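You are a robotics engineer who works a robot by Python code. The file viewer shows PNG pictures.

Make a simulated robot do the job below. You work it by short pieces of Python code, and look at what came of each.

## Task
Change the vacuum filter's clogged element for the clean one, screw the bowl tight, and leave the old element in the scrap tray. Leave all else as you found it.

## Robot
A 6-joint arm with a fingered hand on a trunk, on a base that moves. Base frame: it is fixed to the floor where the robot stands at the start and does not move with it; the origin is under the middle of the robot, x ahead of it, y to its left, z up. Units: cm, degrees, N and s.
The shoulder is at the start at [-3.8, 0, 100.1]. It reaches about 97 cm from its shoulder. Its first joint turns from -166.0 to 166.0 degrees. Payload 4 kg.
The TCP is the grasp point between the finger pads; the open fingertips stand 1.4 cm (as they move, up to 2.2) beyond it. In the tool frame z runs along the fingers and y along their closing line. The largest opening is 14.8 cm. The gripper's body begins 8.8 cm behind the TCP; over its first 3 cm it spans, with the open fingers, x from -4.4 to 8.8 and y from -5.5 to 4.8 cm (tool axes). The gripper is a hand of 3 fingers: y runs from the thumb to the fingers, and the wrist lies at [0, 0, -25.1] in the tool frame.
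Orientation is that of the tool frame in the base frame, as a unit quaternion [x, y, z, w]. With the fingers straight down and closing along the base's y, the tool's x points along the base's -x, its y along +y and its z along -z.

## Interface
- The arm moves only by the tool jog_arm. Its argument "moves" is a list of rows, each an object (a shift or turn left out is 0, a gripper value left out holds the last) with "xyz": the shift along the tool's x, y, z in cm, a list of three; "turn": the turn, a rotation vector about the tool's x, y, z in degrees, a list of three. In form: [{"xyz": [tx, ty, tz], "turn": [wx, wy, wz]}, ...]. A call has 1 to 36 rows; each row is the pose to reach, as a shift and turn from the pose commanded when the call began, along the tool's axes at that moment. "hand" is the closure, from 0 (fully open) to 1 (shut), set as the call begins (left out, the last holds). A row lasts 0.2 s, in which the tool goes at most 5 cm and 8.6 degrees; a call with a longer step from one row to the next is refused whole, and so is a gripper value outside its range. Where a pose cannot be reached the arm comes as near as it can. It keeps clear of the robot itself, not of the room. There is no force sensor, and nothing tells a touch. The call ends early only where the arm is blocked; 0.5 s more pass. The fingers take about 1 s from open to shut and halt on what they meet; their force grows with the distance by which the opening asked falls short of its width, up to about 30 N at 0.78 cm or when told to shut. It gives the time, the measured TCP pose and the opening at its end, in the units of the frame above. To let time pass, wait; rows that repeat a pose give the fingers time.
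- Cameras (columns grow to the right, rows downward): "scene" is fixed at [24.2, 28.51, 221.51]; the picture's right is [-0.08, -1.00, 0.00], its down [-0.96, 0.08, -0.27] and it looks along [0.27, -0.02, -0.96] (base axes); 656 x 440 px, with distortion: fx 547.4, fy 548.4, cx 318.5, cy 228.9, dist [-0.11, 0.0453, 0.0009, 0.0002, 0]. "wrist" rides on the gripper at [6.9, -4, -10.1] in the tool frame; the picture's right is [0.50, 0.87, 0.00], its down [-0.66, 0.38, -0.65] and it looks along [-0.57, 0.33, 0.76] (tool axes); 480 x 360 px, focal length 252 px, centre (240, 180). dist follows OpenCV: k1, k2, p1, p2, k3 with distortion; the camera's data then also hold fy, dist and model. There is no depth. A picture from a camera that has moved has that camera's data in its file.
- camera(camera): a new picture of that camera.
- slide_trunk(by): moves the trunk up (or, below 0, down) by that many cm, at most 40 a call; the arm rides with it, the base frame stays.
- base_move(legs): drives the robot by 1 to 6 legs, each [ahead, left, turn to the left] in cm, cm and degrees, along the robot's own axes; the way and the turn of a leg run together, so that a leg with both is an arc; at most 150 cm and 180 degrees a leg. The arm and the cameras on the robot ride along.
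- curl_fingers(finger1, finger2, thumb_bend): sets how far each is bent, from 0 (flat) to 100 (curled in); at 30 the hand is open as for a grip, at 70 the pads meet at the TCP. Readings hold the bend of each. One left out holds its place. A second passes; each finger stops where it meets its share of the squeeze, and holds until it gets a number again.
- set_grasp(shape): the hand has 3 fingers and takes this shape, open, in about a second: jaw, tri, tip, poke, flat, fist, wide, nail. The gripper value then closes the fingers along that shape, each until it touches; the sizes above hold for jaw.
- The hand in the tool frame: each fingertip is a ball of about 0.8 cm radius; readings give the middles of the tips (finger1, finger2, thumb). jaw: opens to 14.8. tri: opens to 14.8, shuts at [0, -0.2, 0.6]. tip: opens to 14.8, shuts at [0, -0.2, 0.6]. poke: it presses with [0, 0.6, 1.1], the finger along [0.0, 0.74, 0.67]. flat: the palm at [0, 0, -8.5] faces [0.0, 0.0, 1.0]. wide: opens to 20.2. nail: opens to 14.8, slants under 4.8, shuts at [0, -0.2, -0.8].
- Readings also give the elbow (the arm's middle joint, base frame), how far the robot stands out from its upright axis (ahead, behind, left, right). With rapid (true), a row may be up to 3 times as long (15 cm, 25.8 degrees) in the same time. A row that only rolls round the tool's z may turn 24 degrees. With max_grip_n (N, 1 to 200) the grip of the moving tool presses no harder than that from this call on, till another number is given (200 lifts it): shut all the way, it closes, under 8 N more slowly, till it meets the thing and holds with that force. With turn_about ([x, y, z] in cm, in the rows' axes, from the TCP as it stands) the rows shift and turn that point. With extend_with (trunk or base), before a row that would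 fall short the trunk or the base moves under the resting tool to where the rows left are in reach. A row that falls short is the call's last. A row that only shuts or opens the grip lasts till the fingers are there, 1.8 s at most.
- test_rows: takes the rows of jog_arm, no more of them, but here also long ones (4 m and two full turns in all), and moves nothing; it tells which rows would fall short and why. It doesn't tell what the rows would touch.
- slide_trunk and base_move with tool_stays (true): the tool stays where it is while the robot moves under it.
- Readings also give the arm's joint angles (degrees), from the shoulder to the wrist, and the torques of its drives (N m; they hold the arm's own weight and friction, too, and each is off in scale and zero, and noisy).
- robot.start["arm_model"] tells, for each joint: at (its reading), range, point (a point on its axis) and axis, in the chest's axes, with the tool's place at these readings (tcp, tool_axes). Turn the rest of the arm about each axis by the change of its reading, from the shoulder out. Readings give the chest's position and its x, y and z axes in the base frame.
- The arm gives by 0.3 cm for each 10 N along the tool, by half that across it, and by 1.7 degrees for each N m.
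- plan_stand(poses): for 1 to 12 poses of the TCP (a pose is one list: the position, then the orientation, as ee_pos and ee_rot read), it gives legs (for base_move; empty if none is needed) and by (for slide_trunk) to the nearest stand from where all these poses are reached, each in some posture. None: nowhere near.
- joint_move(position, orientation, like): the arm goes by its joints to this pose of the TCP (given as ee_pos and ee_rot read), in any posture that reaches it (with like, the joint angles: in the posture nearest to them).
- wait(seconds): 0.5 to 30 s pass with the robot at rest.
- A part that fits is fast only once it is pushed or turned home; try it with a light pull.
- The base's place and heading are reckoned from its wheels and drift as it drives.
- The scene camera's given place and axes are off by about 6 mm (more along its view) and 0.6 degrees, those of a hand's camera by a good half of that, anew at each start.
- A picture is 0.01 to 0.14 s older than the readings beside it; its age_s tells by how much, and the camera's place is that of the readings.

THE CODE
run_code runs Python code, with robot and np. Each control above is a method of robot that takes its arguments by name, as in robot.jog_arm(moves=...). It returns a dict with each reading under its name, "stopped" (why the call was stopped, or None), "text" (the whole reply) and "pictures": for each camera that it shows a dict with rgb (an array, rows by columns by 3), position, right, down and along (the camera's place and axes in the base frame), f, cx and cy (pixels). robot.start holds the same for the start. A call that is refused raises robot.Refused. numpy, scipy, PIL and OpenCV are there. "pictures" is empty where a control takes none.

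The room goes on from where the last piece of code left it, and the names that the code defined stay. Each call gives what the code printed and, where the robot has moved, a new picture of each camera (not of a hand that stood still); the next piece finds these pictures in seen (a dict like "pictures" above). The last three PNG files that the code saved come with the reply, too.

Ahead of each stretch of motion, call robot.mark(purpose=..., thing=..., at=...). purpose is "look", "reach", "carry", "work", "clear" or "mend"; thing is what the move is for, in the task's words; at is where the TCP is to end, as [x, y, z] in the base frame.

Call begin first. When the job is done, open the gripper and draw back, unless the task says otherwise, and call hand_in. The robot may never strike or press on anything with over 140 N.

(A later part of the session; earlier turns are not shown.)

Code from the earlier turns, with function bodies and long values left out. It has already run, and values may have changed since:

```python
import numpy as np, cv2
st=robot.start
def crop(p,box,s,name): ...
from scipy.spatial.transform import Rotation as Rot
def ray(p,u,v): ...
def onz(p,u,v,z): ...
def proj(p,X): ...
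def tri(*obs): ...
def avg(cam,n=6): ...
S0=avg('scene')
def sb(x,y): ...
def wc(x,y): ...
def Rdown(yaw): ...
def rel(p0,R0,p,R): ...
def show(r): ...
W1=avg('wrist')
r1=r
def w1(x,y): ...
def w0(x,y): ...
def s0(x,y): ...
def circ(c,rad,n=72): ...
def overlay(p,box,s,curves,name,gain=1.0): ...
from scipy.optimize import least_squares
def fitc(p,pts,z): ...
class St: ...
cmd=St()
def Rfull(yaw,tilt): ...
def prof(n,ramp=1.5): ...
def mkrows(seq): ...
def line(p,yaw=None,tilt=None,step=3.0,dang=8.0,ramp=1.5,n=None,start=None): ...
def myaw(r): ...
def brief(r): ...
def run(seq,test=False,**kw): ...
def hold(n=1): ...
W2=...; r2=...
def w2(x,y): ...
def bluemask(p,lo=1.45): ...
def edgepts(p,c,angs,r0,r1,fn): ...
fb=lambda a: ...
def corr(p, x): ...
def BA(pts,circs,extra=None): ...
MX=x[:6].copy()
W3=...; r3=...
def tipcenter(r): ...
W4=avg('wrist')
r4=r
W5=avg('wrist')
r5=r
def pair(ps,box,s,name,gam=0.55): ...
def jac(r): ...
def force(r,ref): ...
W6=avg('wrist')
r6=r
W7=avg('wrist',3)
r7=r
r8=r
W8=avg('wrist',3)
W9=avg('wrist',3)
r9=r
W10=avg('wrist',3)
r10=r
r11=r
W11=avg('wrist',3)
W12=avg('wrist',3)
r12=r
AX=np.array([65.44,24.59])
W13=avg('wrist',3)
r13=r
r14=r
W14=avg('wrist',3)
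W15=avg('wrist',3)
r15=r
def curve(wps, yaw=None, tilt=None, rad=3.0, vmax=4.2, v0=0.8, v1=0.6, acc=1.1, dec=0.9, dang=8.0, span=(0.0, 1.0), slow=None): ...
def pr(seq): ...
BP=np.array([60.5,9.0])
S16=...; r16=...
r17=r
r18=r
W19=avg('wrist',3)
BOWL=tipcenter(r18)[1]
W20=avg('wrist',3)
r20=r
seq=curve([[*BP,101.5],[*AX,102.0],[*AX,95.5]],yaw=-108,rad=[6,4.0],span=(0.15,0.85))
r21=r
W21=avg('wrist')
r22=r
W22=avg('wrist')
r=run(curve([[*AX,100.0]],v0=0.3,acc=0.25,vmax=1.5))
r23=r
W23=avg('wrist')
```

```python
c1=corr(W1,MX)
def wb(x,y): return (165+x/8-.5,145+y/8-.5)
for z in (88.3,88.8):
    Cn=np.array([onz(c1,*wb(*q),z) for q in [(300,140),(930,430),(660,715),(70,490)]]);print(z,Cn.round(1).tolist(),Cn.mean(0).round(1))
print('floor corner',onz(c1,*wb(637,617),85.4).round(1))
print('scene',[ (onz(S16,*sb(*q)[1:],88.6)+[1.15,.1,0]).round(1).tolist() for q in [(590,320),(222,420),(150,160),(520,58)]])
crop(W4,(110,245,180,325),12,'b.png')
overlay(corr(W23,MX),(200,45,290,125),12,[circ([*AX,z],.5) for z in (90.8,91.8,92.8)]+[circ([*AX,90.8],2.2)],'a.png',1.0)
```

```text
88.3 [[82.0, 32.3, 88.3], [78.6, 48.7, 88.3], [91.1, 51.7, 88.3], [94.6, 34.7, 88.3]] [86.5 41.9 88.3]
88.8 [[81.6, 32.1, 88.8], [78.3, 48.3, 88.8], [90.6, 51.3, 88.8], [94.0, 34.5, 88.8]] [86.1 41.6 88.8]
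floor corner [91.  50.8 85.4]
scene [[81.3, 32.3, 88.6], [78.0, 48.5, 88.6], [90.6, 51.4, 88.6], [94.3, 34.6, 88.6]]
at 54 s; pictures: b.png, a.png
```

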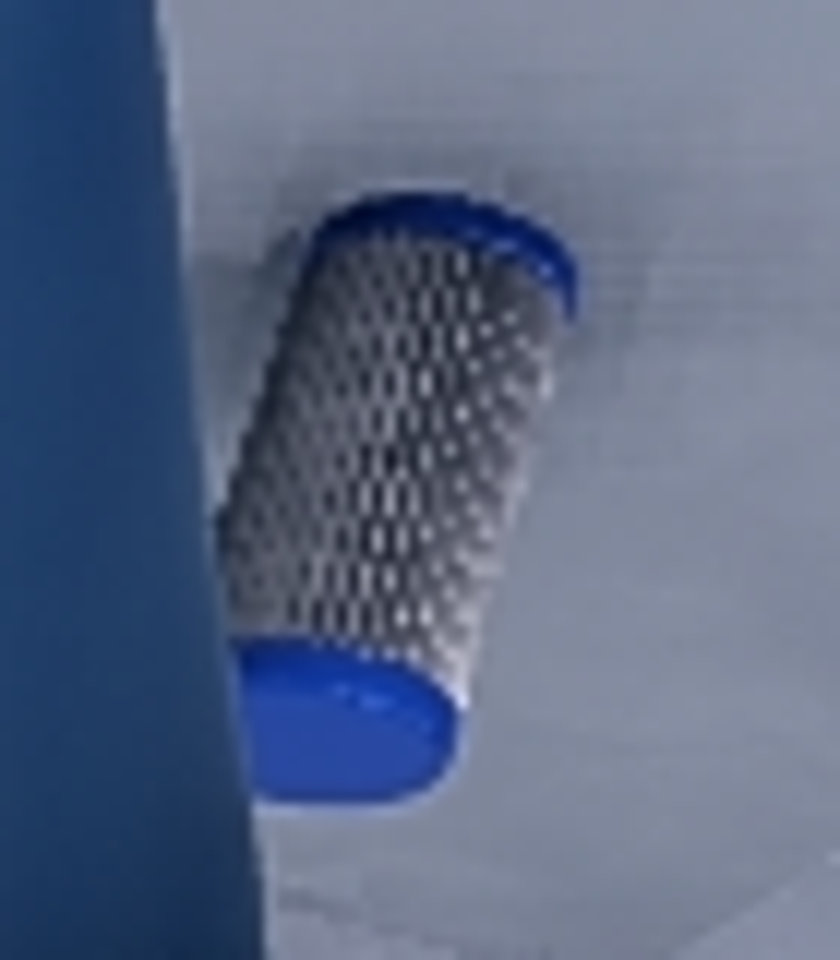

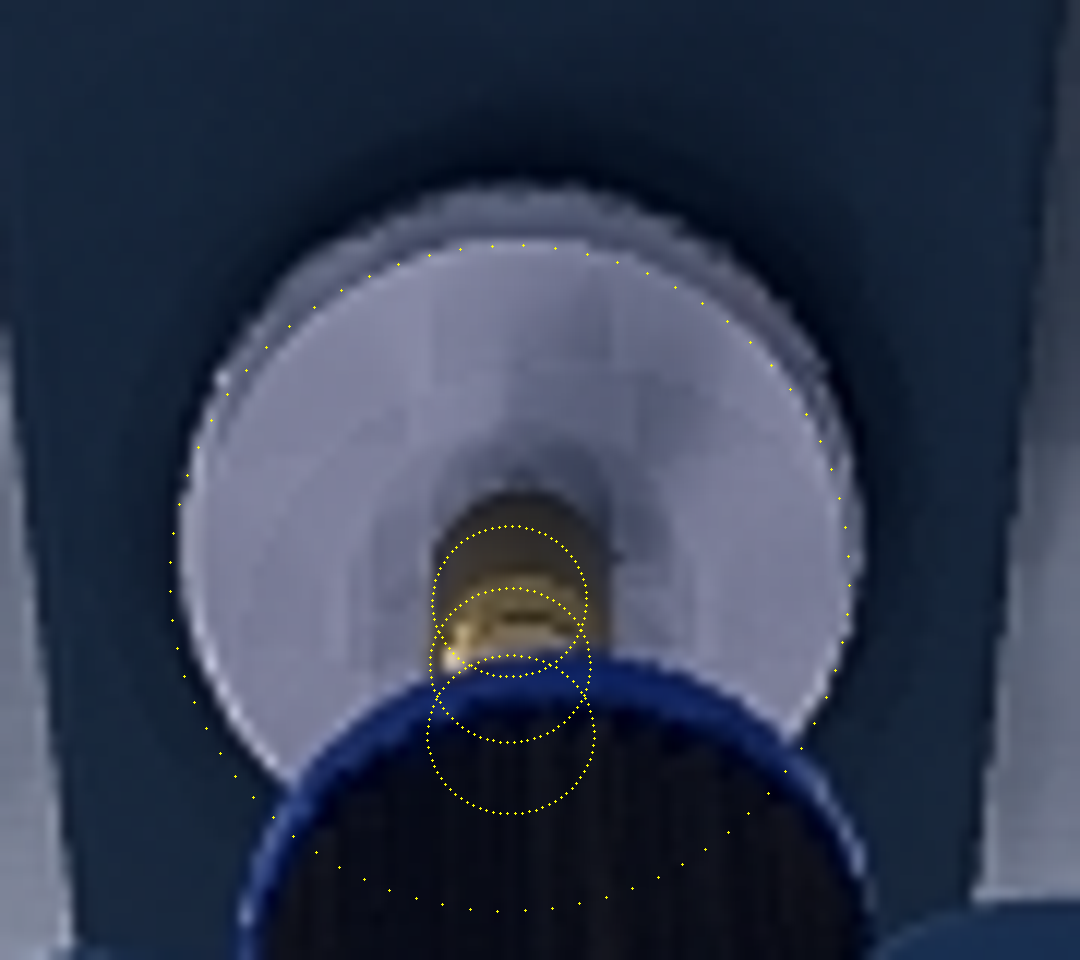

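```python
TP=np.array([84.8,41.3]);tl=6*np.array([0.347,-0.938,0])
seq=curve([[75.0,32.9,99.8],[*TP,96.8],[*TP,90.3]],yaw=-108,tilt=tl,rad=[5,3.5],span=(0.0,0.75),v1=0.35,dec=0.5);pr(seq)
t=run(seq,test=True)
if 'every row' in t:
    robot.mark(purpose='carry',thing='clogged element',at=[*TP,90.3])
    r=run(seq);r24=r
    W24=avg('wrist',3);S24=avg('scene',3)
    crop(S24,(190,90,370,260),6,'a.png')
```

```text
[[66.4, 25.4, 100.0, -108.0], [68.1, 26.9, 99.9, -108.0], [70.5, 29.0, 99.9, -108.0], [73.4, 31.5, 99.7, -108.0], [76.4, 34.1, 99.3, -108.0], [79.1, 36.4, 98.5, -108.0], [81.5, 38.5, 97.8, -108.0], [83.5, 40.2, 96.9, -108.0], [84.6, 41.1, 95.1, -108.0], [84.8, 41.3, 93.3, -108.0], [84.8, 41.3, 91.8, -108.0], [84.8, 41.3, 90.9, -108.0], [84.8, 41.3, 90.3, -108.0]]
13 every row is in reach
fingertips at the last pose, as now bent (base frame): [[86.2, 42.8, 90.0], [85.4, 39.1, 89.8], [83.1, 41.9, 89.7]]
t 57.4 stop None pos [84.78, 41.41, 90.53] err [-0.02  0.11  0.23] roterr [-0.1  -0.02 -0.17] yaw -108.0 w 2.64
   tips [[1.76, 1.02, 0.57], [-2.15, 1.23, 0.6], [0.07, -1.75, 0.46]] bend [64.0, 62.0, 64.0]
   q [-7.7, 44.1, 0.0, 45.7, -1.6, 73.0, 38.9] tau [-0.41, -25.07, -0.27, -6.35, -0.03, 0.03, 0.06]
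at 57 s; pictures: scene, wrist, a.png
```

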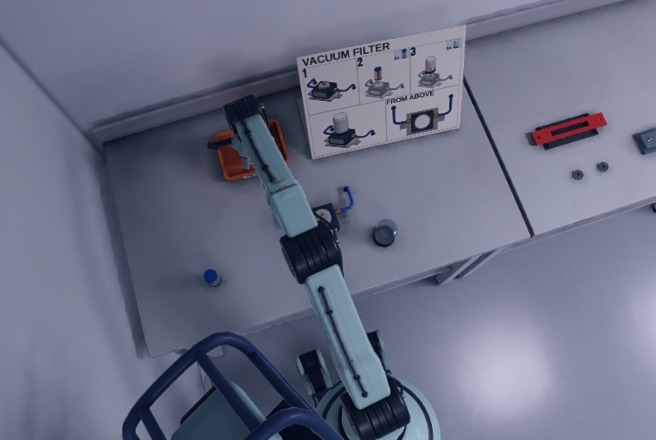

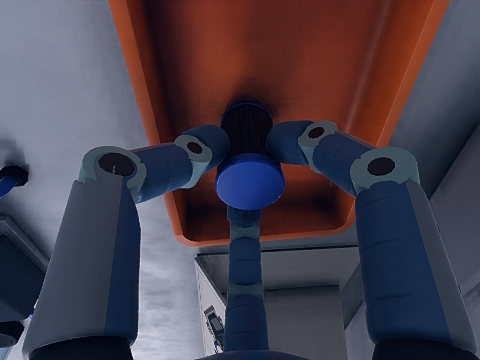

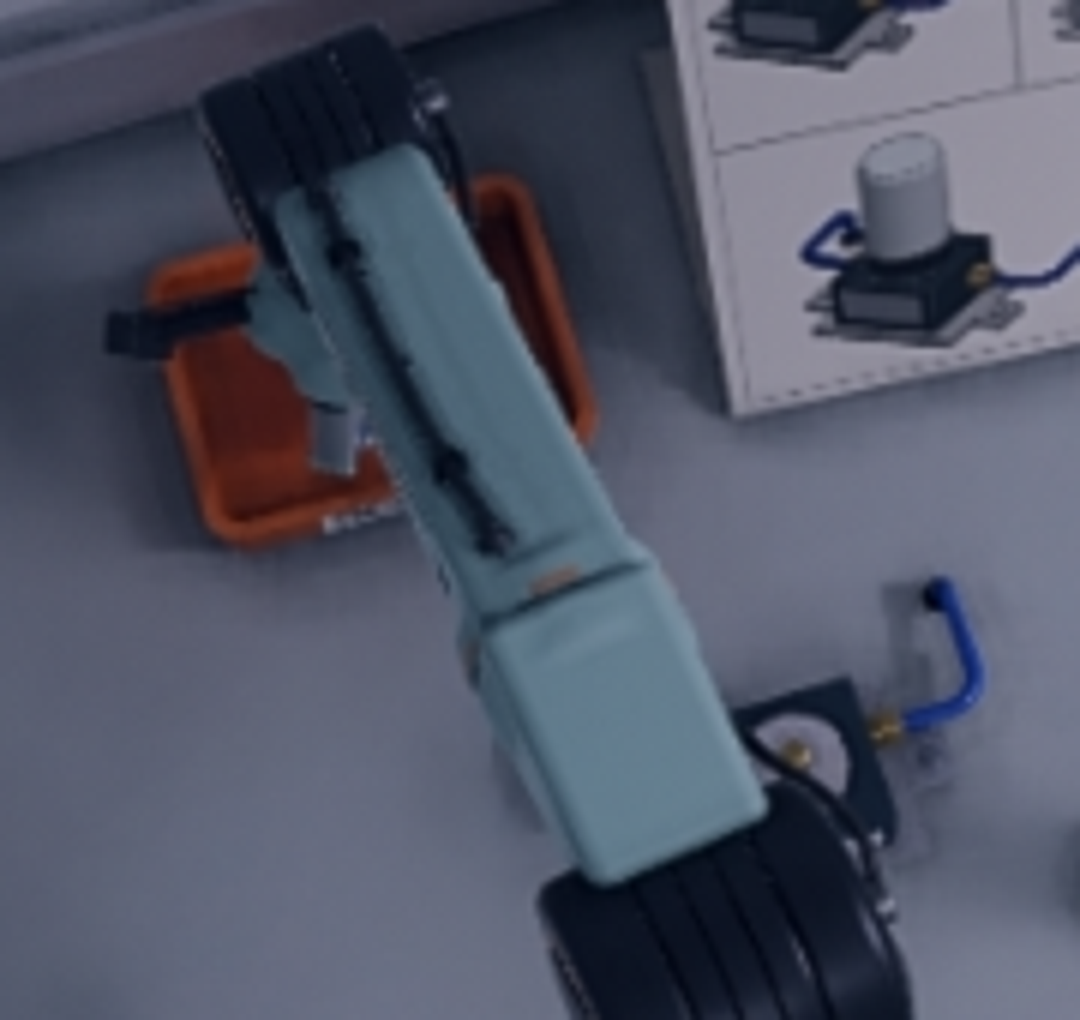

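```python
def feats(r):
    R=Rot.from_quat(r['ee_rot']);tcp=np.array(r['ee_pos']);wr=tcp+R.apply([0,0,-25.1]);el=np.array(r['elbow'])
    sh=np.array(r['chest position'])+3*np.array(r['chest axes'][0])
    d=(wr-sh)[:2];d/=np.linalg.norm(d)
    return [(el-sh)[:2]@d,(wr-el)[:2]@d,(tcp-wr)[:2]@d]
free=[st,r1,r2,r3,r7,r10,r13,r15,r16,r17,r20,r21,r23]
for k in free+[r24]: print(np.round(feats(k),1),k['joint torques'][1],k['joint torques'][3],k['joint torques'][5])
Xf=np.array([feats(k)[:2] for k in free])
c2=np.linalg.lstsq(Xf,[k['joint torques'][1] for k in free],rcond=None)[0];c4=np.linalg.lstsq(Xf[:,1:],[k['joint torques'][3] for k in free],rcond=None)[0]
f=feats(r24);print(c2,c4,'free pred',c2@f[:2],c4*f[1])
pair([W23,W24],(190,80,310,220),4,'a.png')
```

```text
[11.5 34.6  0. ] -14.4 -7.35 0.05
[11.7 34.3  0. ] -14.2 -7.46 0.11
[13.1 33.9 -0.2] -15.79 -7.08 -0.06
[15.3 32.   0. ] -15.94 -7.26 0.06
[15.4 31.9 -0.1] -16.3 -6.61 -0.05
[15.4 31.5  0.1] -15.5 -7.16 0.0
[15.2 31.9  0. ] -16.37 -7.04 0.07
[15.  32.1 -0. ] -15.82 -7.27 0.08
[12.9 29.5 -0.1] -13.77 -6.83 -0.02
[13.3 29.  -0.1] -14.56 -6.3 0.0
[13.8 28.6 -0.1] -14.08 -6.04 0.01
[15.2 31.9 -0. ] -16.34 -6.76 -0.04
[13.8 33.5  0. ] -15.1 -7.42 0.12
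[32.9 34.7  2.6] -25.07 -6.35 0.03
[-0.58573653 -0.22158139] [-0.21832289] free pred -26.954724698784485 [-7.57930272]
at 57 s; pictures: a.png
```

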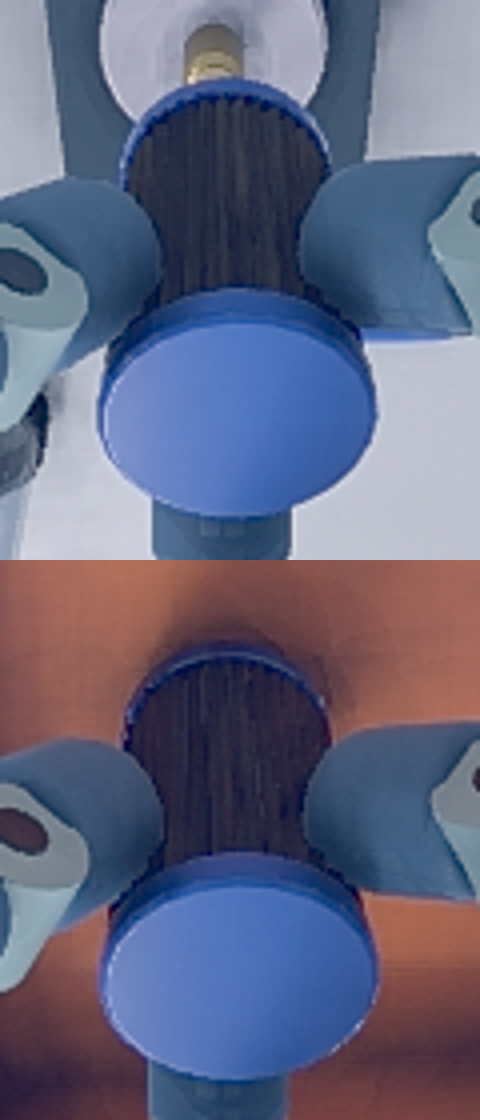

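```python
c4w=corr(W4,MX)
def e4(x,y): return (110+x/12-.5,245+y/12-.5)
sc=(S0,190+330/16-.5,255+333/16-.5)
print('top from wrist',[onz(c4w,*e4(330,742),z).round(2) for z in (90.8,91.1,91.4)],'scene',(onz(*sc,91.1)+[1.15,.1,0]).round(2))
robot.mark(purpose='clear',thing='clogged element',at=[*TP,90.3])
r=run(hold(1),hand=0.6);r25=r
W25=avg('wrist',2)
CE=np.array([52.5,52.9])
up=np.array([*TP,90.3])+np.array([-0.098,-0.036,0.995])*9
seq=curve([up,[*CE,100.0],[*CE,96.0]],yaw=-45,tilt=[0,0,0],rad=[5,3.5],span=(0.12,0.95),v1=0.8);pr(seq)
t=run(seq,test=True)
pair([W24,W25],(160,60,340,230),3,'a.png')
```

```text
top from wrist [array([52.22, 52.96, 90.8 ]), array([52.61, 52.28, 91.1 ]), array([53.01, 51.61, 91.4 ])] scene [52.53 52.89 91.1 ]
t 58.6 stop None pos [84.8, 41.43, 90.46] err [0.   0.13 0.16] roterr [-0.1  -0.02 -0.17] yaw -108.0 w 6.0
   tips [[3.16, 1.87, 0.72], [-3.31, 1.98, 0.63], [0.06, -3.74, 0.65]] bend [54.0, 54.0, 54.0]
   q [-7.7, 44.1, 0.0, 45.8, -1.6, 72.9, 38.9] tau [-0.41, -26.57, -0.21, -7.57, 0.05, -0.06, 0.01]
[[84.7, 41.3, 91.6, -108.0], [84.4, 41.2, 93.9, -108.0], [83.6, 41.3, 97.1, -106.3], [80.5, 42.3, 99.2, -100.8], [76.7, 43.7, 99.4, -93.7], [73.1, 45.1, 99.5, -86.0], [69.7, 46.4, 99.6, -78.3], [66.4, 47.6, 99.7, -70.6], [63.0, 48.9, 99.8, -62.9], [59.2, 50.3, 99.8, -55.3], [55.7, 51.7, 99.9, -49.5], [53.3, 52.6, 99.0, -46.0], [52.5, 52.9, 97.2, -45.0], [52.5, 52.9, 96.0, -45.0]]
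14 every row is in reach
fingertips at the last pose, as now bent (base frame): [[51.5, 56.5, 95.4], [56.1, 51.9, 95.4], [49.9, 50.3, 95.4]]
at 59 s; pictures: scene, wrist, a.png
```

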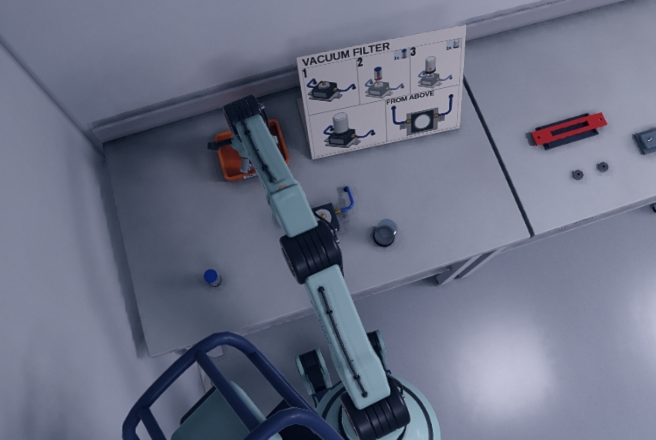

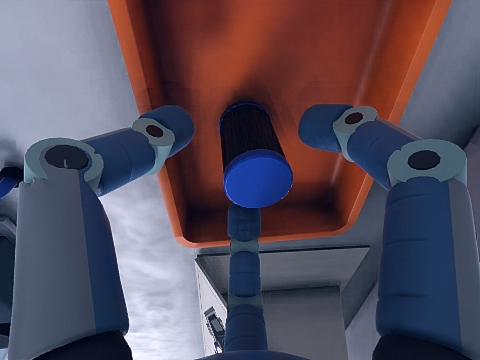

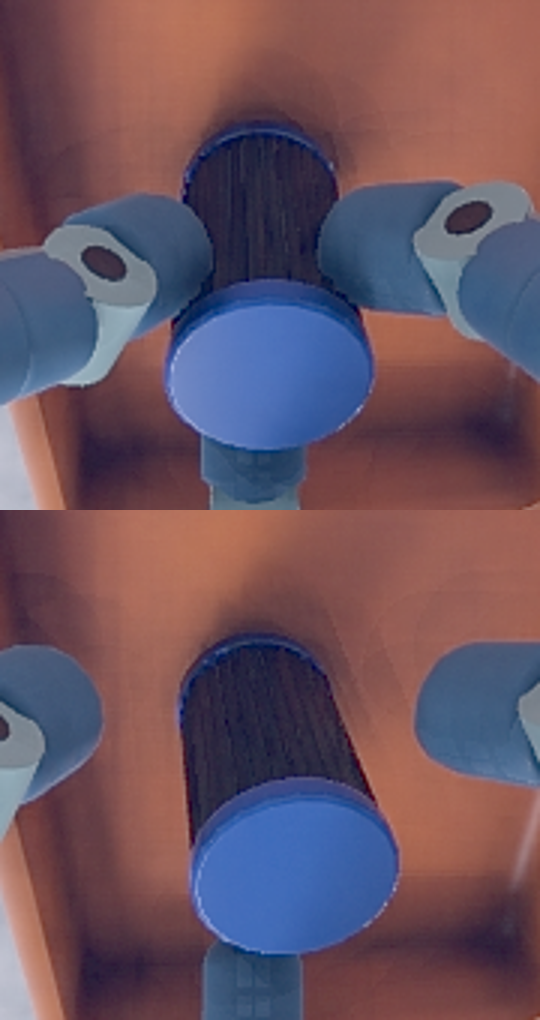

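```python
up=np.array([84.4,41.15,98.5])
seq=curve([up,[*CE,99.5],[*CE,95.0]],yaw=-45,tilt=[0,0,0],rad=[4.5,3.8],span=(0.12,0.95),v1=0.8);pr(seq)
t=run(seq,test=True)
if 'every row' in t:
    robot.mark(purpose='reach',thing='clean element',at=[*CE,90.0])
    r=run(seq,hand=0.53);r26=r
    W26=avg('wrist');S26=avg('scene',3)
    overlay(corr(W26,MX),(170,30,320,180),7,[circ([*CE,z],1.66) for z in (85.1,91.1)],'a.png',1.3)
    crop(S26,(200,105,370,260),6,'b.png')
```

```text
[[84.7, 41.3, 91.6, -108.0], [84.6, 41.2, 93.9, -108.0], [83.7, 41.5, 97.1, -106.3], [80.3, 42.7, 98.6, -100.8], [76.5, 44.1, 98.7, -93.7], [72.9, 45.4, 98.9, -86.0], [69.5, 46.6, 99.0, -78.3], [66.1, 47.9, 99.1, -70.6], [62.7, 49.2, 99.2, -62.9], [58.9, 50.5, 99.3, -55.3], [55.4, 51.8, 99.4, -49.5], [53.1, 52.7, 98.1, -46.0], [52.5, 52.9, 96.2, -45.0], [52.5, 52.9, 95.0, -45.0]]
14 every row is in reach
fingertips at the last pose, as now bent (base frame): [[51.5, 56.5, 94.4], [56.1, 51.9, 94.4], [49.8, 50.3, 94.4]]
t 61.9 stop None pos [52.42, 52.95, 95.04] err [-0.08  0.05  0.04] roterr [-0.17  0.19  0.08] yaw -45.0 w 7.02
   tips [[3.64, 2.16, 0.6], [-3.77, 2.06, 0.65], [0.03, -4.26, 0.53]] bend [51.0, 51.0, 51.0]
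   q [-37.2, 12.2, 0.0, 97.8, -7.7, 61.4, 8.3] tau [-0.93, -17.25, -0.24, -6.76, 0.13, 0.05, -0.02]
at 62 s; pictures: scene, wrist, a.png, b.png
```

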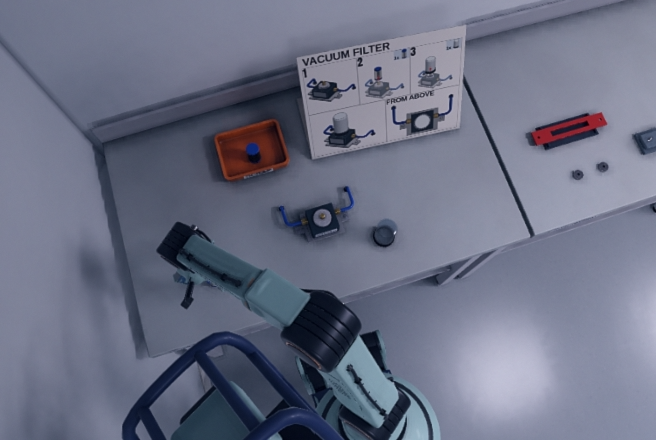

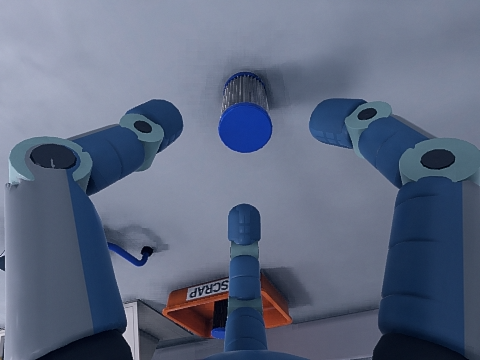

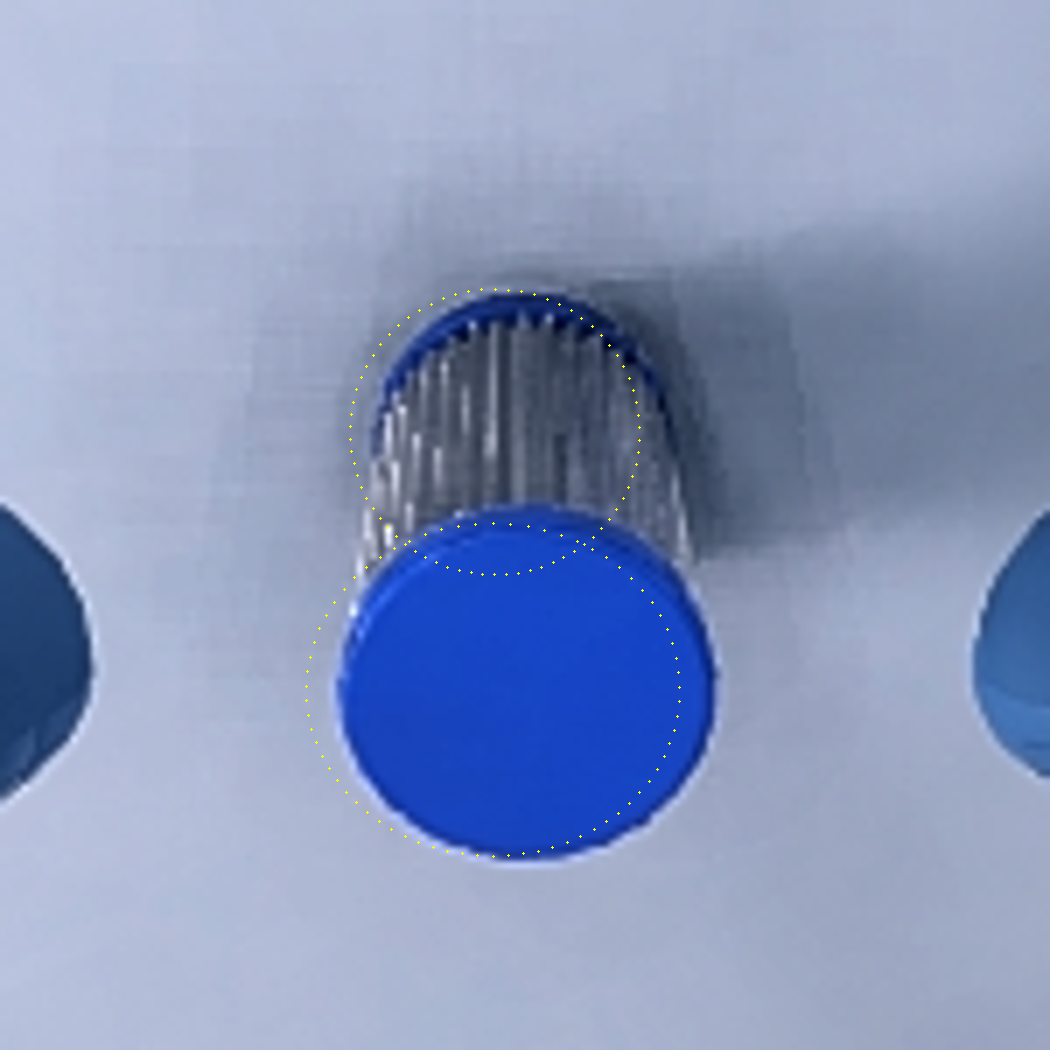

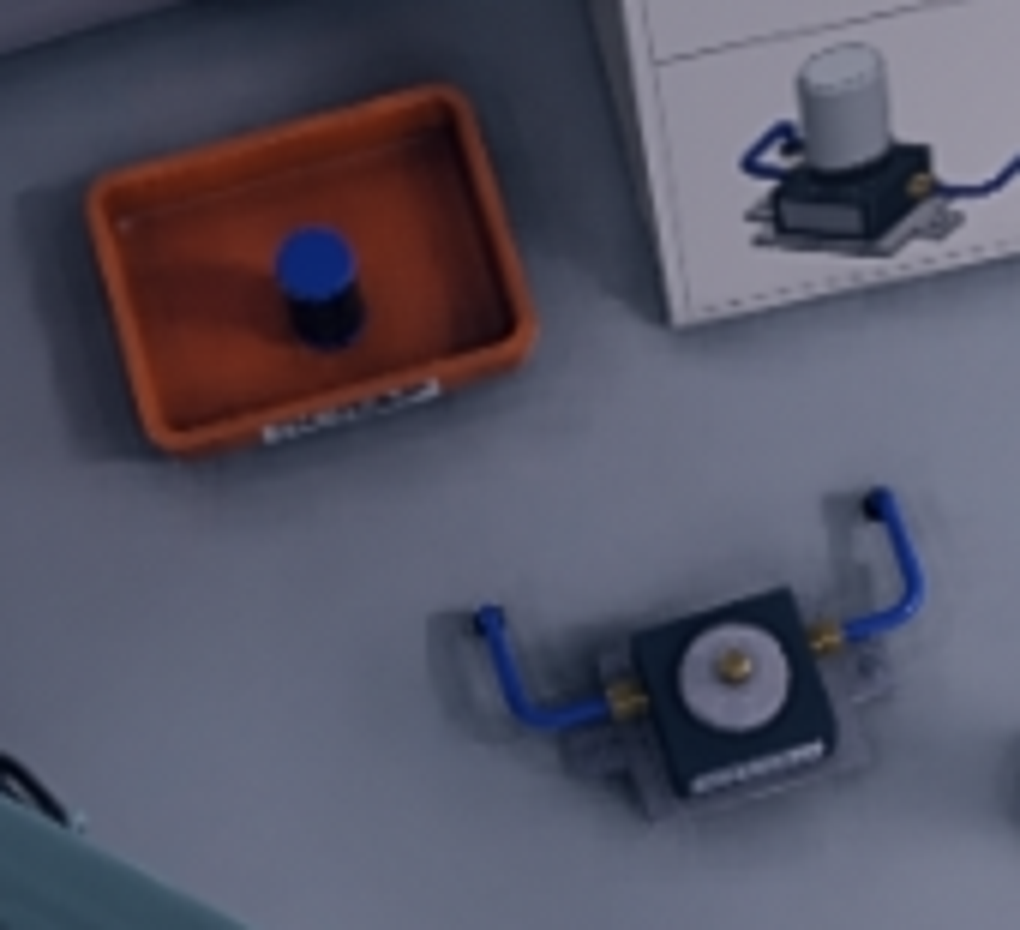

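```python
def toolcam(p,r):
    R=Rot.from_quat(r['ee_rot']).inv();q=dict(p);q['position']=R.apply(p['position']-np.array(r['ee_pos']))
    for k in('right','down','along'): q[k]=R.apply(p[k])
    return q
TCs=[toolcam(p,k) for p,k in [(W1,r1),(W2,r2),(W3,r3),(W21,r21),(W26,r26)]]
TC=dict(TCs[0])
for k in('position','right','down','along'): TC[k]=np.mean([t[k] for t in TCs],0)
print({k:TC[k].round(3) for k in('position','right','down','along')},np.std([t['position'] for t in TCs],0))
def tcam(p,mx):
    q=dict(TC);q['rgb']=p['rgb'];return corr(q,mx)
from scipy.ndimage import map_coordinates,gaussian_filter1d
def capedges(p,zt,c0,rad=1.66,mx=None,arc=(-100,100),win=0.3):
    # edge points of the far side of a blue cap whose top lies at tool z = zt
    q=tcam(p,MX if mx is None else mx);g=fb(p['rgb'].astype(float));out=[]
    for a in np.radians(np.arange(arc[0],arc[1]+1,8)+150):
        rr=np.arange(rad-win,rad+win,0.01);uv=proj(q,np.stack([c0[0]+rr*np.cos(a),c0[1]+rr*np.sin(a),np.full(len(rr),zt)],1))
        s=map_coordinates(g,[uv[:,1],uv[:,0]],order=1);d=-np.gradient(gaussian_filter1d(s,4));out.append(uv[d.argmax()])
    return np.array(out)
def capfit(p,zt,c0=(0,0),mx=None,**k):
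    q=tcam(p,MX if mx is None else mx);c=np.array(c0,float)
    for it in range(3):
        e=capedges(p,zt,c,mx=mx,**k);P=np.array([onz(q,u,v,zt)[:2] for u,v in e])
        f=least_squares(lambda x:np.linalg.norm(P-x[:2],axis=1)-x[2],[*c,1.66],loss='soft_l1',f_scale=0.015);c=f.x[:2]
    return f.x,np.median(abs(f.fun)),e
data=[(W1,r1),(W2,r2),(W3,r3),(W4,r4),(W5,r5),(W6,r6),(W7,r7),(W8,r8),(W9,r9),(W10,r10),(W11,r11),(W12,r12),(W13,r13),(W14,r14),(W15,r15),(W21,r21),(W22,r22)]
A=[];bb=[];EDG=[]
for p,k in data:
    R=Rot.from_quat(k['ee_rot']);t=R.inv().apply(np.array([*AX,96.58])-k['ee_pos'])
    f,e,ed=capfit(p,t[2],t[:2]);EDG.append(ed);w=np.array(k['ee_pos'])+R.apply([f[0],f[1],t[2]])
    print(f.round(2),round(e,3),round(t[2],2),w.round(2))
    if t[2]<2:
        M=R.as_matrix()[:2,:2];A.append(np.c_[np.eye(2),M]);bb.append(w[:2])
sol=np.linalg.lstsq(np.vstack(A),np.concatenate(bb),rcond=None)[0];print('axis',sol[:2].round(3),'bias',sol[2:].round(3))
```

```text
{'position': array([  6.899,  -3.968, -10.125]), 'right': array([ 0.501,  0.866, -0.001]), 'down': array([-0.655,  0.378, -0.654]), 'along': array([-0.566,  0.328,  0.757])} [0.08512153 0.05833966 0.0599642 ]
[-1.18 -0.54  1.65] 0.006 16.21 [65.45 24.68 96.58]
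[0.45 0.29 1.66] 0.003 6.85 [65.5  24.49 96.58]
[0.23 0.03 1.62] 0.008 -1.22 [65.56 24.46 96.58]
[0.27 0.07 1.63] 0.009 -1.24 [65.55 24.42 96.58]
[0.07 0.21 1.69] 0.006 -1.09 [65.54 24.51 96.58]
[0.22 0.11 1.63] 0.007 -1.08 [65.39 24.44 96.58]
[0.09 0.13 1.64] 0.01 -1.02 [65.42 24.54 96.58]
[0.12 0.13 1.64] 0.007 -1.15 [65.34 24.53 96.58]
[0.05 0.18 1.65] 0.009 -0.85 [65.31 24.66 96.58]
[0.05 0.13 1.66] 0.005 -0.72 [65.3  24.54 96.58]
[-0.12  0.25  1.68] 0.01 -0.67 [65.29 24.61 96.58]
[0.02 0.18 1.64] 0.005 -0.65 [65.4  24.6  96.58]
[0.16 0.14 1.65] 0.007 -0.71 [65.38 24.42 96.58]
[-0.02  0.31  1.69] 0.008 -0.52 [65.3  24.7  96.58]
[-0.08  0.12  1.68] 0.005 -0.17 [65.53 24.39 96.58]
[-0.03  0.21  1.64] 0.008 -1.1 [65.57 24.66 96.58]
[-0.26  0.37  1.67] 0.012 -1.07 [65.72 24.45 96.58]
axis [65.495 24.558] bias [-0.008  0.111]
at 62 s; pictures: none, as the robot has not moved
```

```python
BIAS=sol[2:].copy();AXM=sol[:2].copy()
f,e,_=capfit(W26,3.98,(0.15,0.3));print(f,e)
off=Rfull(cmd.yaw,cmd.tilt).apply([*(f[:2]-BIAS),0]);print(off)
CE2=cmd.p[:2]+off[:2];print(CE2)
robot.mark(purpose='reach',thing='clean element',at=[*CE2,89.95])
r=run(curve([[*CE2,93.5],[*CE2,89.95]],rad=1,vmax=2.2),hand=0.62);r27=r
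W27=avg('wrist',4)
f,e,_=capfit(W27,-1.1);print(f,e,f[:2]-BIAS)
pair([W21,W27],(190,80,310,220),4,'a.png')
```

```text
[-0.19262197  0.26052454  1.68393318] 0.005137122676963091
[ 0.23643176 -0.02513282  0.        ]
[52.73643176 52.87486718]
t 63.1 stop None pos [52.6, 53.1, 90.06] err [-0.14  0.23  0.11] roterr [-0.17  0.19  0.08] yaw -45.0 w 5.65
   tips [[3.1, 1.78, 0.64], [-3.07, 1.73, 0.58], [0.02, -3.62, 0.6]] bend [55.0, 55.0, 55.0]
   q [-36.2, 15.7, 0.0, 101.3, -8.1, 54.4, 8.3] tau [-1.29, -18.12, -0.28, -6.21, 0.04, 0.0, 0.0]
[0.0911369  0.11252329 1.66771684] 0.005488790202775817 [0.09880477 0.00140966]
at 63 s; pictures: scene, wrist, a.png
```

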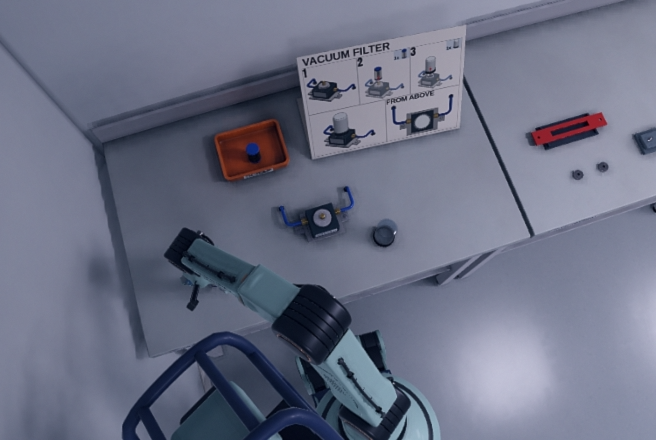

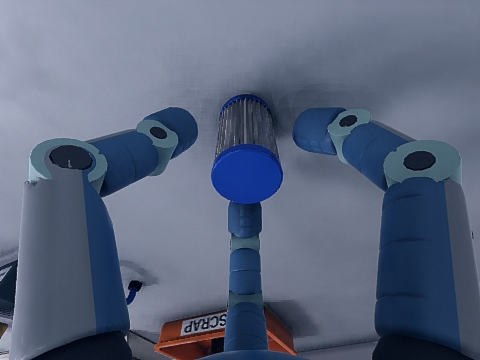

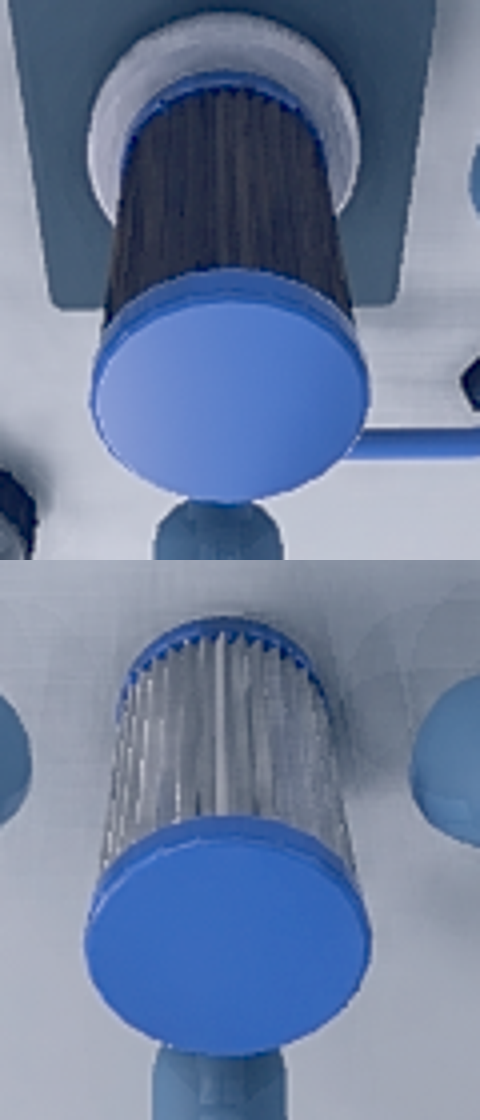

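```python
r=run(hold(1),hand=1.0);r28=r;print(tipcenter(r),force(r,r27))
W28=avg('wrist',4)
f,e,_=capfit(W28,-1.1);print(f,e,f[:2]-BIAS)
AXC=np.array([65.43,24.52])
o=Rdown(-10).apply([*(f[:2]-BIAS),0])[:2]
seq=curve([[*CE2,100.5],[*(AXC-o),101.0],[*(AXC-o),98.2]],yaw=-10,rad=[7,2.6],span=(0.1,0.9),v1=0.5);pr(seq)
t=run(seq,test=True)
if 'every row' in t and 2.3<r['grip_width']<3.2:
    robot.mark(purpose='carry',thing='clean element',at=[*(AXC-o),95.5])
    r=run(seq);r29=r
    W29=avg('wrist')
    pair([W28,W29],(190,50,310,220),4,'a.png')
```

```text
t 64.9 stop None pos [52.59, 53.11, 90.08] err [-0.15  0.24  0.13] roterr [-0.17  0.19  0.08] yaw -45.0 w 2.98
   tips [[1.79, 0.97, 0.44], [-1.83, 1.07, 0.43], [-0.07, -2.06, 0.55]] bend [64.0, 64.0, 62.0]
   q [-36.2, 15.6, 0.0, 101.3, -8.1, 54.3, 8.3] tau [-1.38, -17.65, -0.19, -6.46, 0.04, 0.04, 0.03]
(array([-0.05,  0.01,  2.07]), array([52.63, 53.08, 89.61])) ('F by hand on thing', array([-0. ,  0. , -0.1]), 'tz', np.float64(0.03))
[-0.15863603  0.14207223  1.67638841] 0.010220577565088984 [-0.15096815  0.03095859]
[[52.7, 52.9, 91.3, -45.0], [52.7, 52.9, 93.6, -45.0], [53.0, 52.3, 97.0, -42.9], [54.1, 49.8, 99.9, -39.0], [55.7, 46.1, 100.6, -34.1], [57.4, 42.3, 100.7, -28.7], [59.1, 38.5, 100.8, -23.2], [60.7, 34.8, 100.8, -18.0], [62.4, 31.0, 100.9, -13.6], [63.8, 27.8, 100.9, -10.8], [64.9, 25.4, 100.6, -10.0], [65.3, 24.6, 99.1, -10.0], [65.3, 24.5, 98.2, -10.0]]
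13 every row is in reach
fingertips at the last pose, as now bent (base frame): [[63.7, 25.8, 97.7], [67.2, 25.3, 97.7], [64.9, 22.5, 97.7]]
t 67.9 stop None pos [65.29, 24.44, 98.03] err [ 0.01 -0.08 -0.17] roterr [ 0.12  0.1  -0.1 ] yaw -10.0 w 2.98
   tips [[1.67, 0.96, 0.45], [-1.83, 1.07, 0.43], [-0.07, -2.06, 0.55]] bend [64.0, 64.0, 62.0]
   q [4.6, 5.1, 0.0, 99.7, 1.0, 64.0, -71.9] tau [0.01, -16.11, -0.3, -6.76, -0.08, -0.02, 0.05]
at 68 s; pictures: scene, wrist, a.png
```

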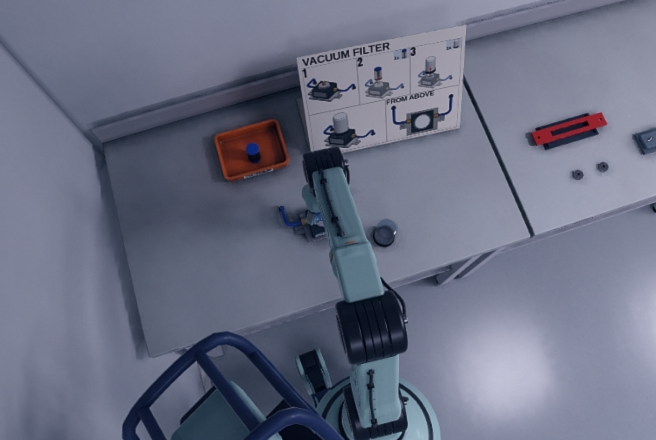

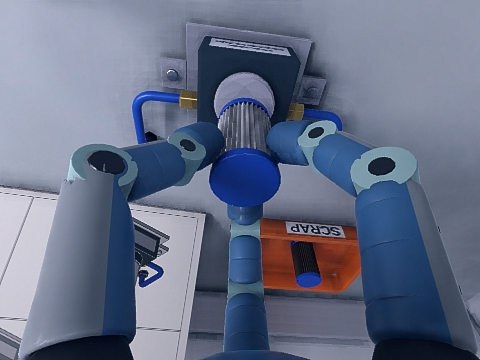

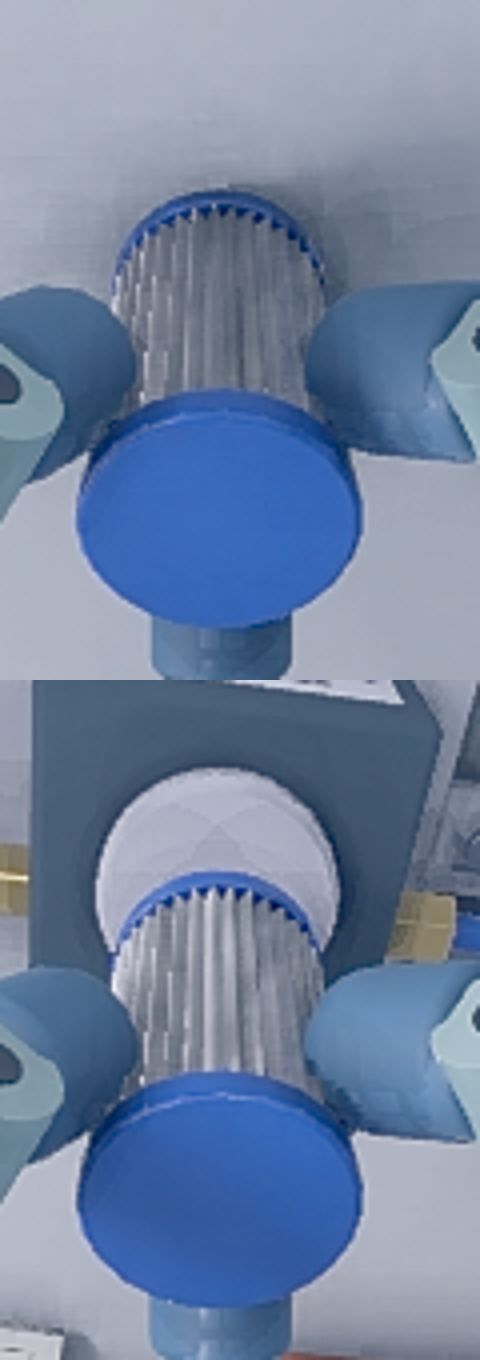

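```python
def arcfit(p,z,c0,rad,fn,arc,win=0.25,fixr=False):
    q=tcam(p,MX);g=fn(p['rgb'].astype(float));c=np.array(c0,float);rd=rad
    for it in range(3):
        e=[]
        for a in np.radians(np.array(arc)-30):
            rr=np.arange(rd-win,rd+win,0.01);uv=proj(q,np.stack([c[0]+rr*np.cos(a),c[1]+rr*np.sin(a),np.full(len(rr),z)],1))
            s=map_coordinates(g,[uv[:,1],uv[:,0]],order=1);d=-np.gradient(gaussian_filter1d(s,4));e.append(uv[d.argmax()])
        P=np.array([onz(q,u,v,z)[:2] for u,v in e])
        f=least_squares(lambda x:np.linalg.norm(P-x[:2],axis=1)-(rad if fixr else x[2]),[*c,rad],loss='soft_l1',f_scale=0.02);c=f.x[:2];rd=rad if fixr else f.x[2]
    return np.r_[c,rd].round(3),round(float(np.median(abs(f.fun))),3)
lum=lambda a:a.mean(2)
near=np.arange(-60,61,6)
for nm,p,z in [('W21',W21,4.9),('W22',W22,4.9),('W27',W27,5.0),('W28',W28,5.0),('W29',W29,5.0)]:
    print(nm,'bottom cap',arcfit(p,z,(0,0.1),1.66,fb,near,fixr=True),arcfit(p,z,(0,0.1),1.66,fb,near))
sides=np.r_[np.arange(-110,-59,6),np.arange(60,111,6)]
for nm,p,k in [('W21',W21,r21),('W22',W22,r22),('W23',W23,r23),('W29',W29,r29)]:
    z=k['ee_pos'][2]
    print(nm,'boss top sides',arcfit(p,z-90.6,(0,0.1),2.2,lum,sides),'boss foot',arcfit(p,z-89.7,(0,0.1),2.2,lum,np.arange(-45,46,5),fixr=True))
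def tover(p,box,s,curves,name,gain=1.):
    overlay(tcam(p,MX),box,s,curves,name,gain)
crop(W29,(200,55,290,135),12,'a.png')
crop(W21,(200,70,290,150),12,'b.png')
```

```text
W21 bottom cap (array([-0.082,  0.277,  1.66 ]), 0.018) (array([-0.181,  0.332,  1.761]), 0.007)
W22 bottom cap (array([-0.217,  0.358,  1.66 ]), 0.013) (array([-0.298,  0.411,  1.744]), 0.007)
W27 bottom cap (array([0.043, 0.157, 1.66 ]), 0.01) (array([-0.059,  0.227,  1.767]), 0.009)
W28 bottom cap (array([-0.169,  0.214,  1.66 ]), 0.017) (array([-0.324,  0.305,  1.817]), 0.008)
W29 bottom cap (array([-0.159,  0.183,  1.66 ]), 0.019) (array([-0.272,  0.255,  1.779]), 0.002)
W21 boss top sides (array([0.066, 0.173, 2.216]), 0.01) boss foot (array([-0.086,  0.255,  2.2  ]), 0.011)
W22 boss top sides (array([-0.171,  0.341,  2.265]), 0.026) boss foot (array([ 0.067, -0.584,  2.2  ]), 0.076)
W23 boss top sides (array([-0.006,  0.061,  2.252]), 0.009) boss foot (array([-0.091,  0.111,  2.2  ]), 0.021)
W29 boss top sides (array([-0.106,  0.182,  2.223]), 0.012) boss foot (array([-0.227,  0.236,  2.2  ]), 0.008)
at 68 s; pictures: a.png, b.png
```

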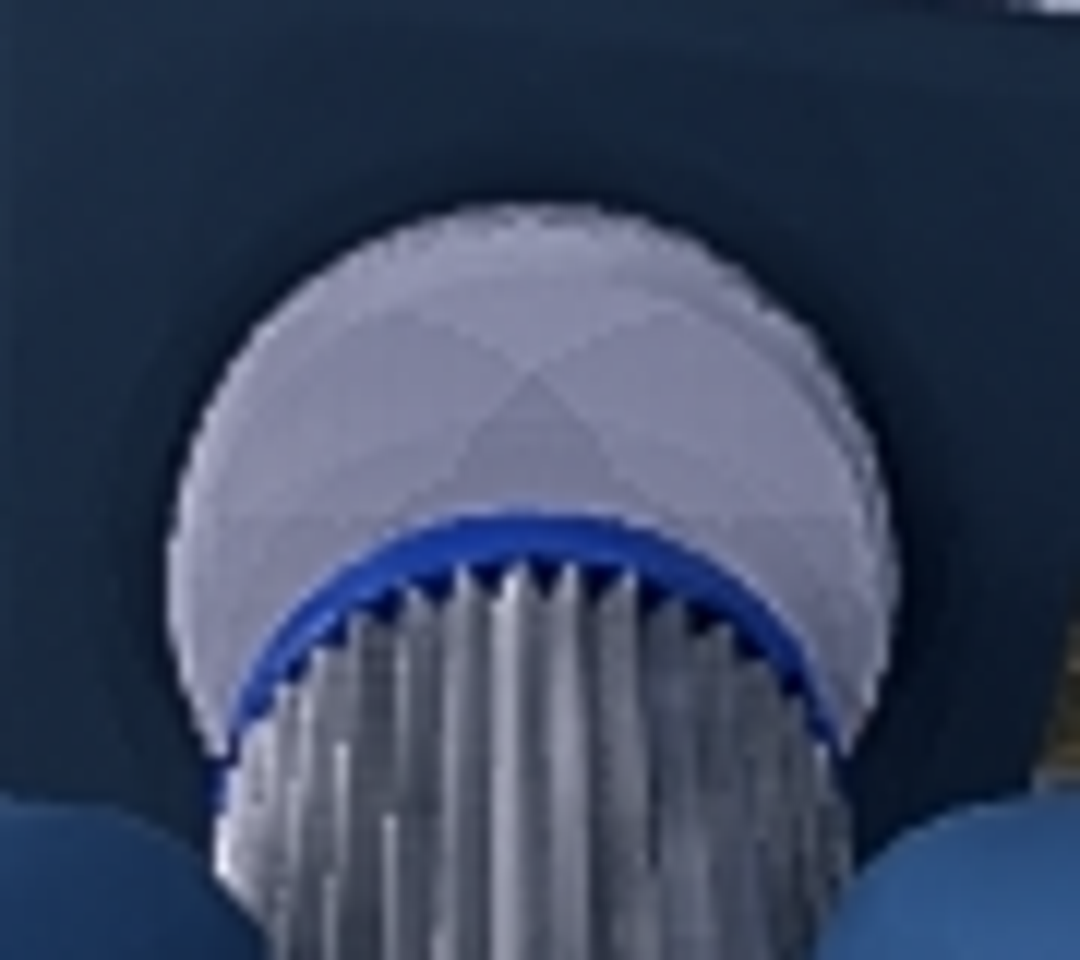

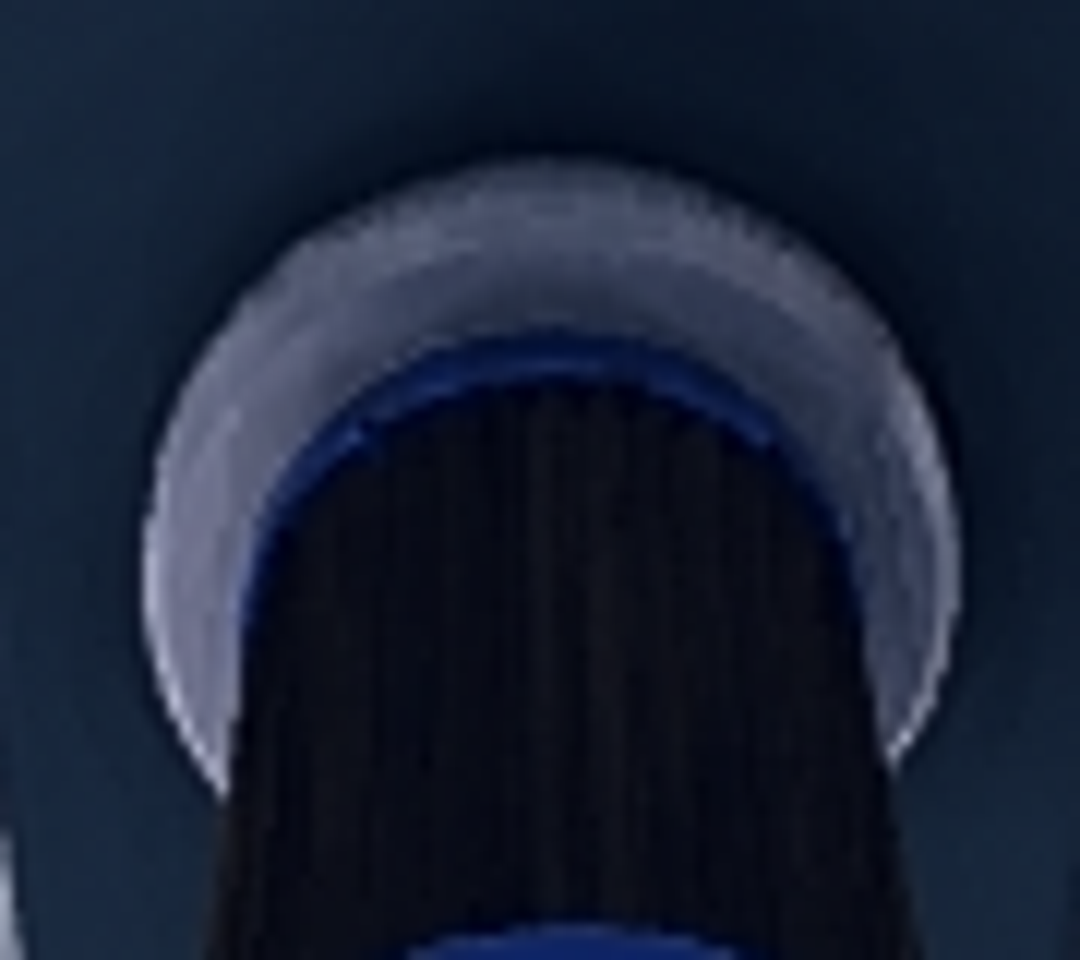

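```python
EP=cmd.p[:2]+Rdown(cmd.yaw).apply([-0.02,0.03,0])[:2]
robot.mark(purpose='work',thing='clean element',at=[*EP,95.4])
r=run(curve([[*EP,95.4]],v0=0.4,vmax=0.55,v1=0.3));r30=r;print(force(r,r21))
W30=avg('wrist')
z=r['ee_pos'][2]
print('cap',arcfit(W30,5.0,(0,0.1),1.66,fb,near,fixr=True),'boss foot',arcfit(W30,z-89.7,(0,0.1),2.2,lum,np.arange(-45,46,5),fixr=True))
pair([W22,W30],(190,70,310,220),4,'a.png')
```

```text
t 69.6 stop None pos [65.27, 24.66, 95.52] err [-0.03  0.12  0.12] roterr [-0.12 -0.1  -0.21] yaw -10.0 w 3.02
   tips [[1.67, 0.96, 0.45], [-1.84, 1.02, 0.56], [-0.07, -2.06, 0.55]] bend [64.0, 64.0, 62.0]
   q [4.3, 6.6, 0.0, 102.2, 0.9, 59.9, -71.5] tau [-0.1, -16.11, -0.23, -5.49, 0.15, 0.62, 0.04]
('F by hand on thing', array([-2.7, -0.1, -0.5]), 'tz', np.float64(0.06))
cap (array([-0.307,  0.179,  1.66 ]), 0.009) boss foot (array([-0.228,  0.137,  2.2  ]), 0.007)
at 70 s; pictures: scene, wrist, a.png
```

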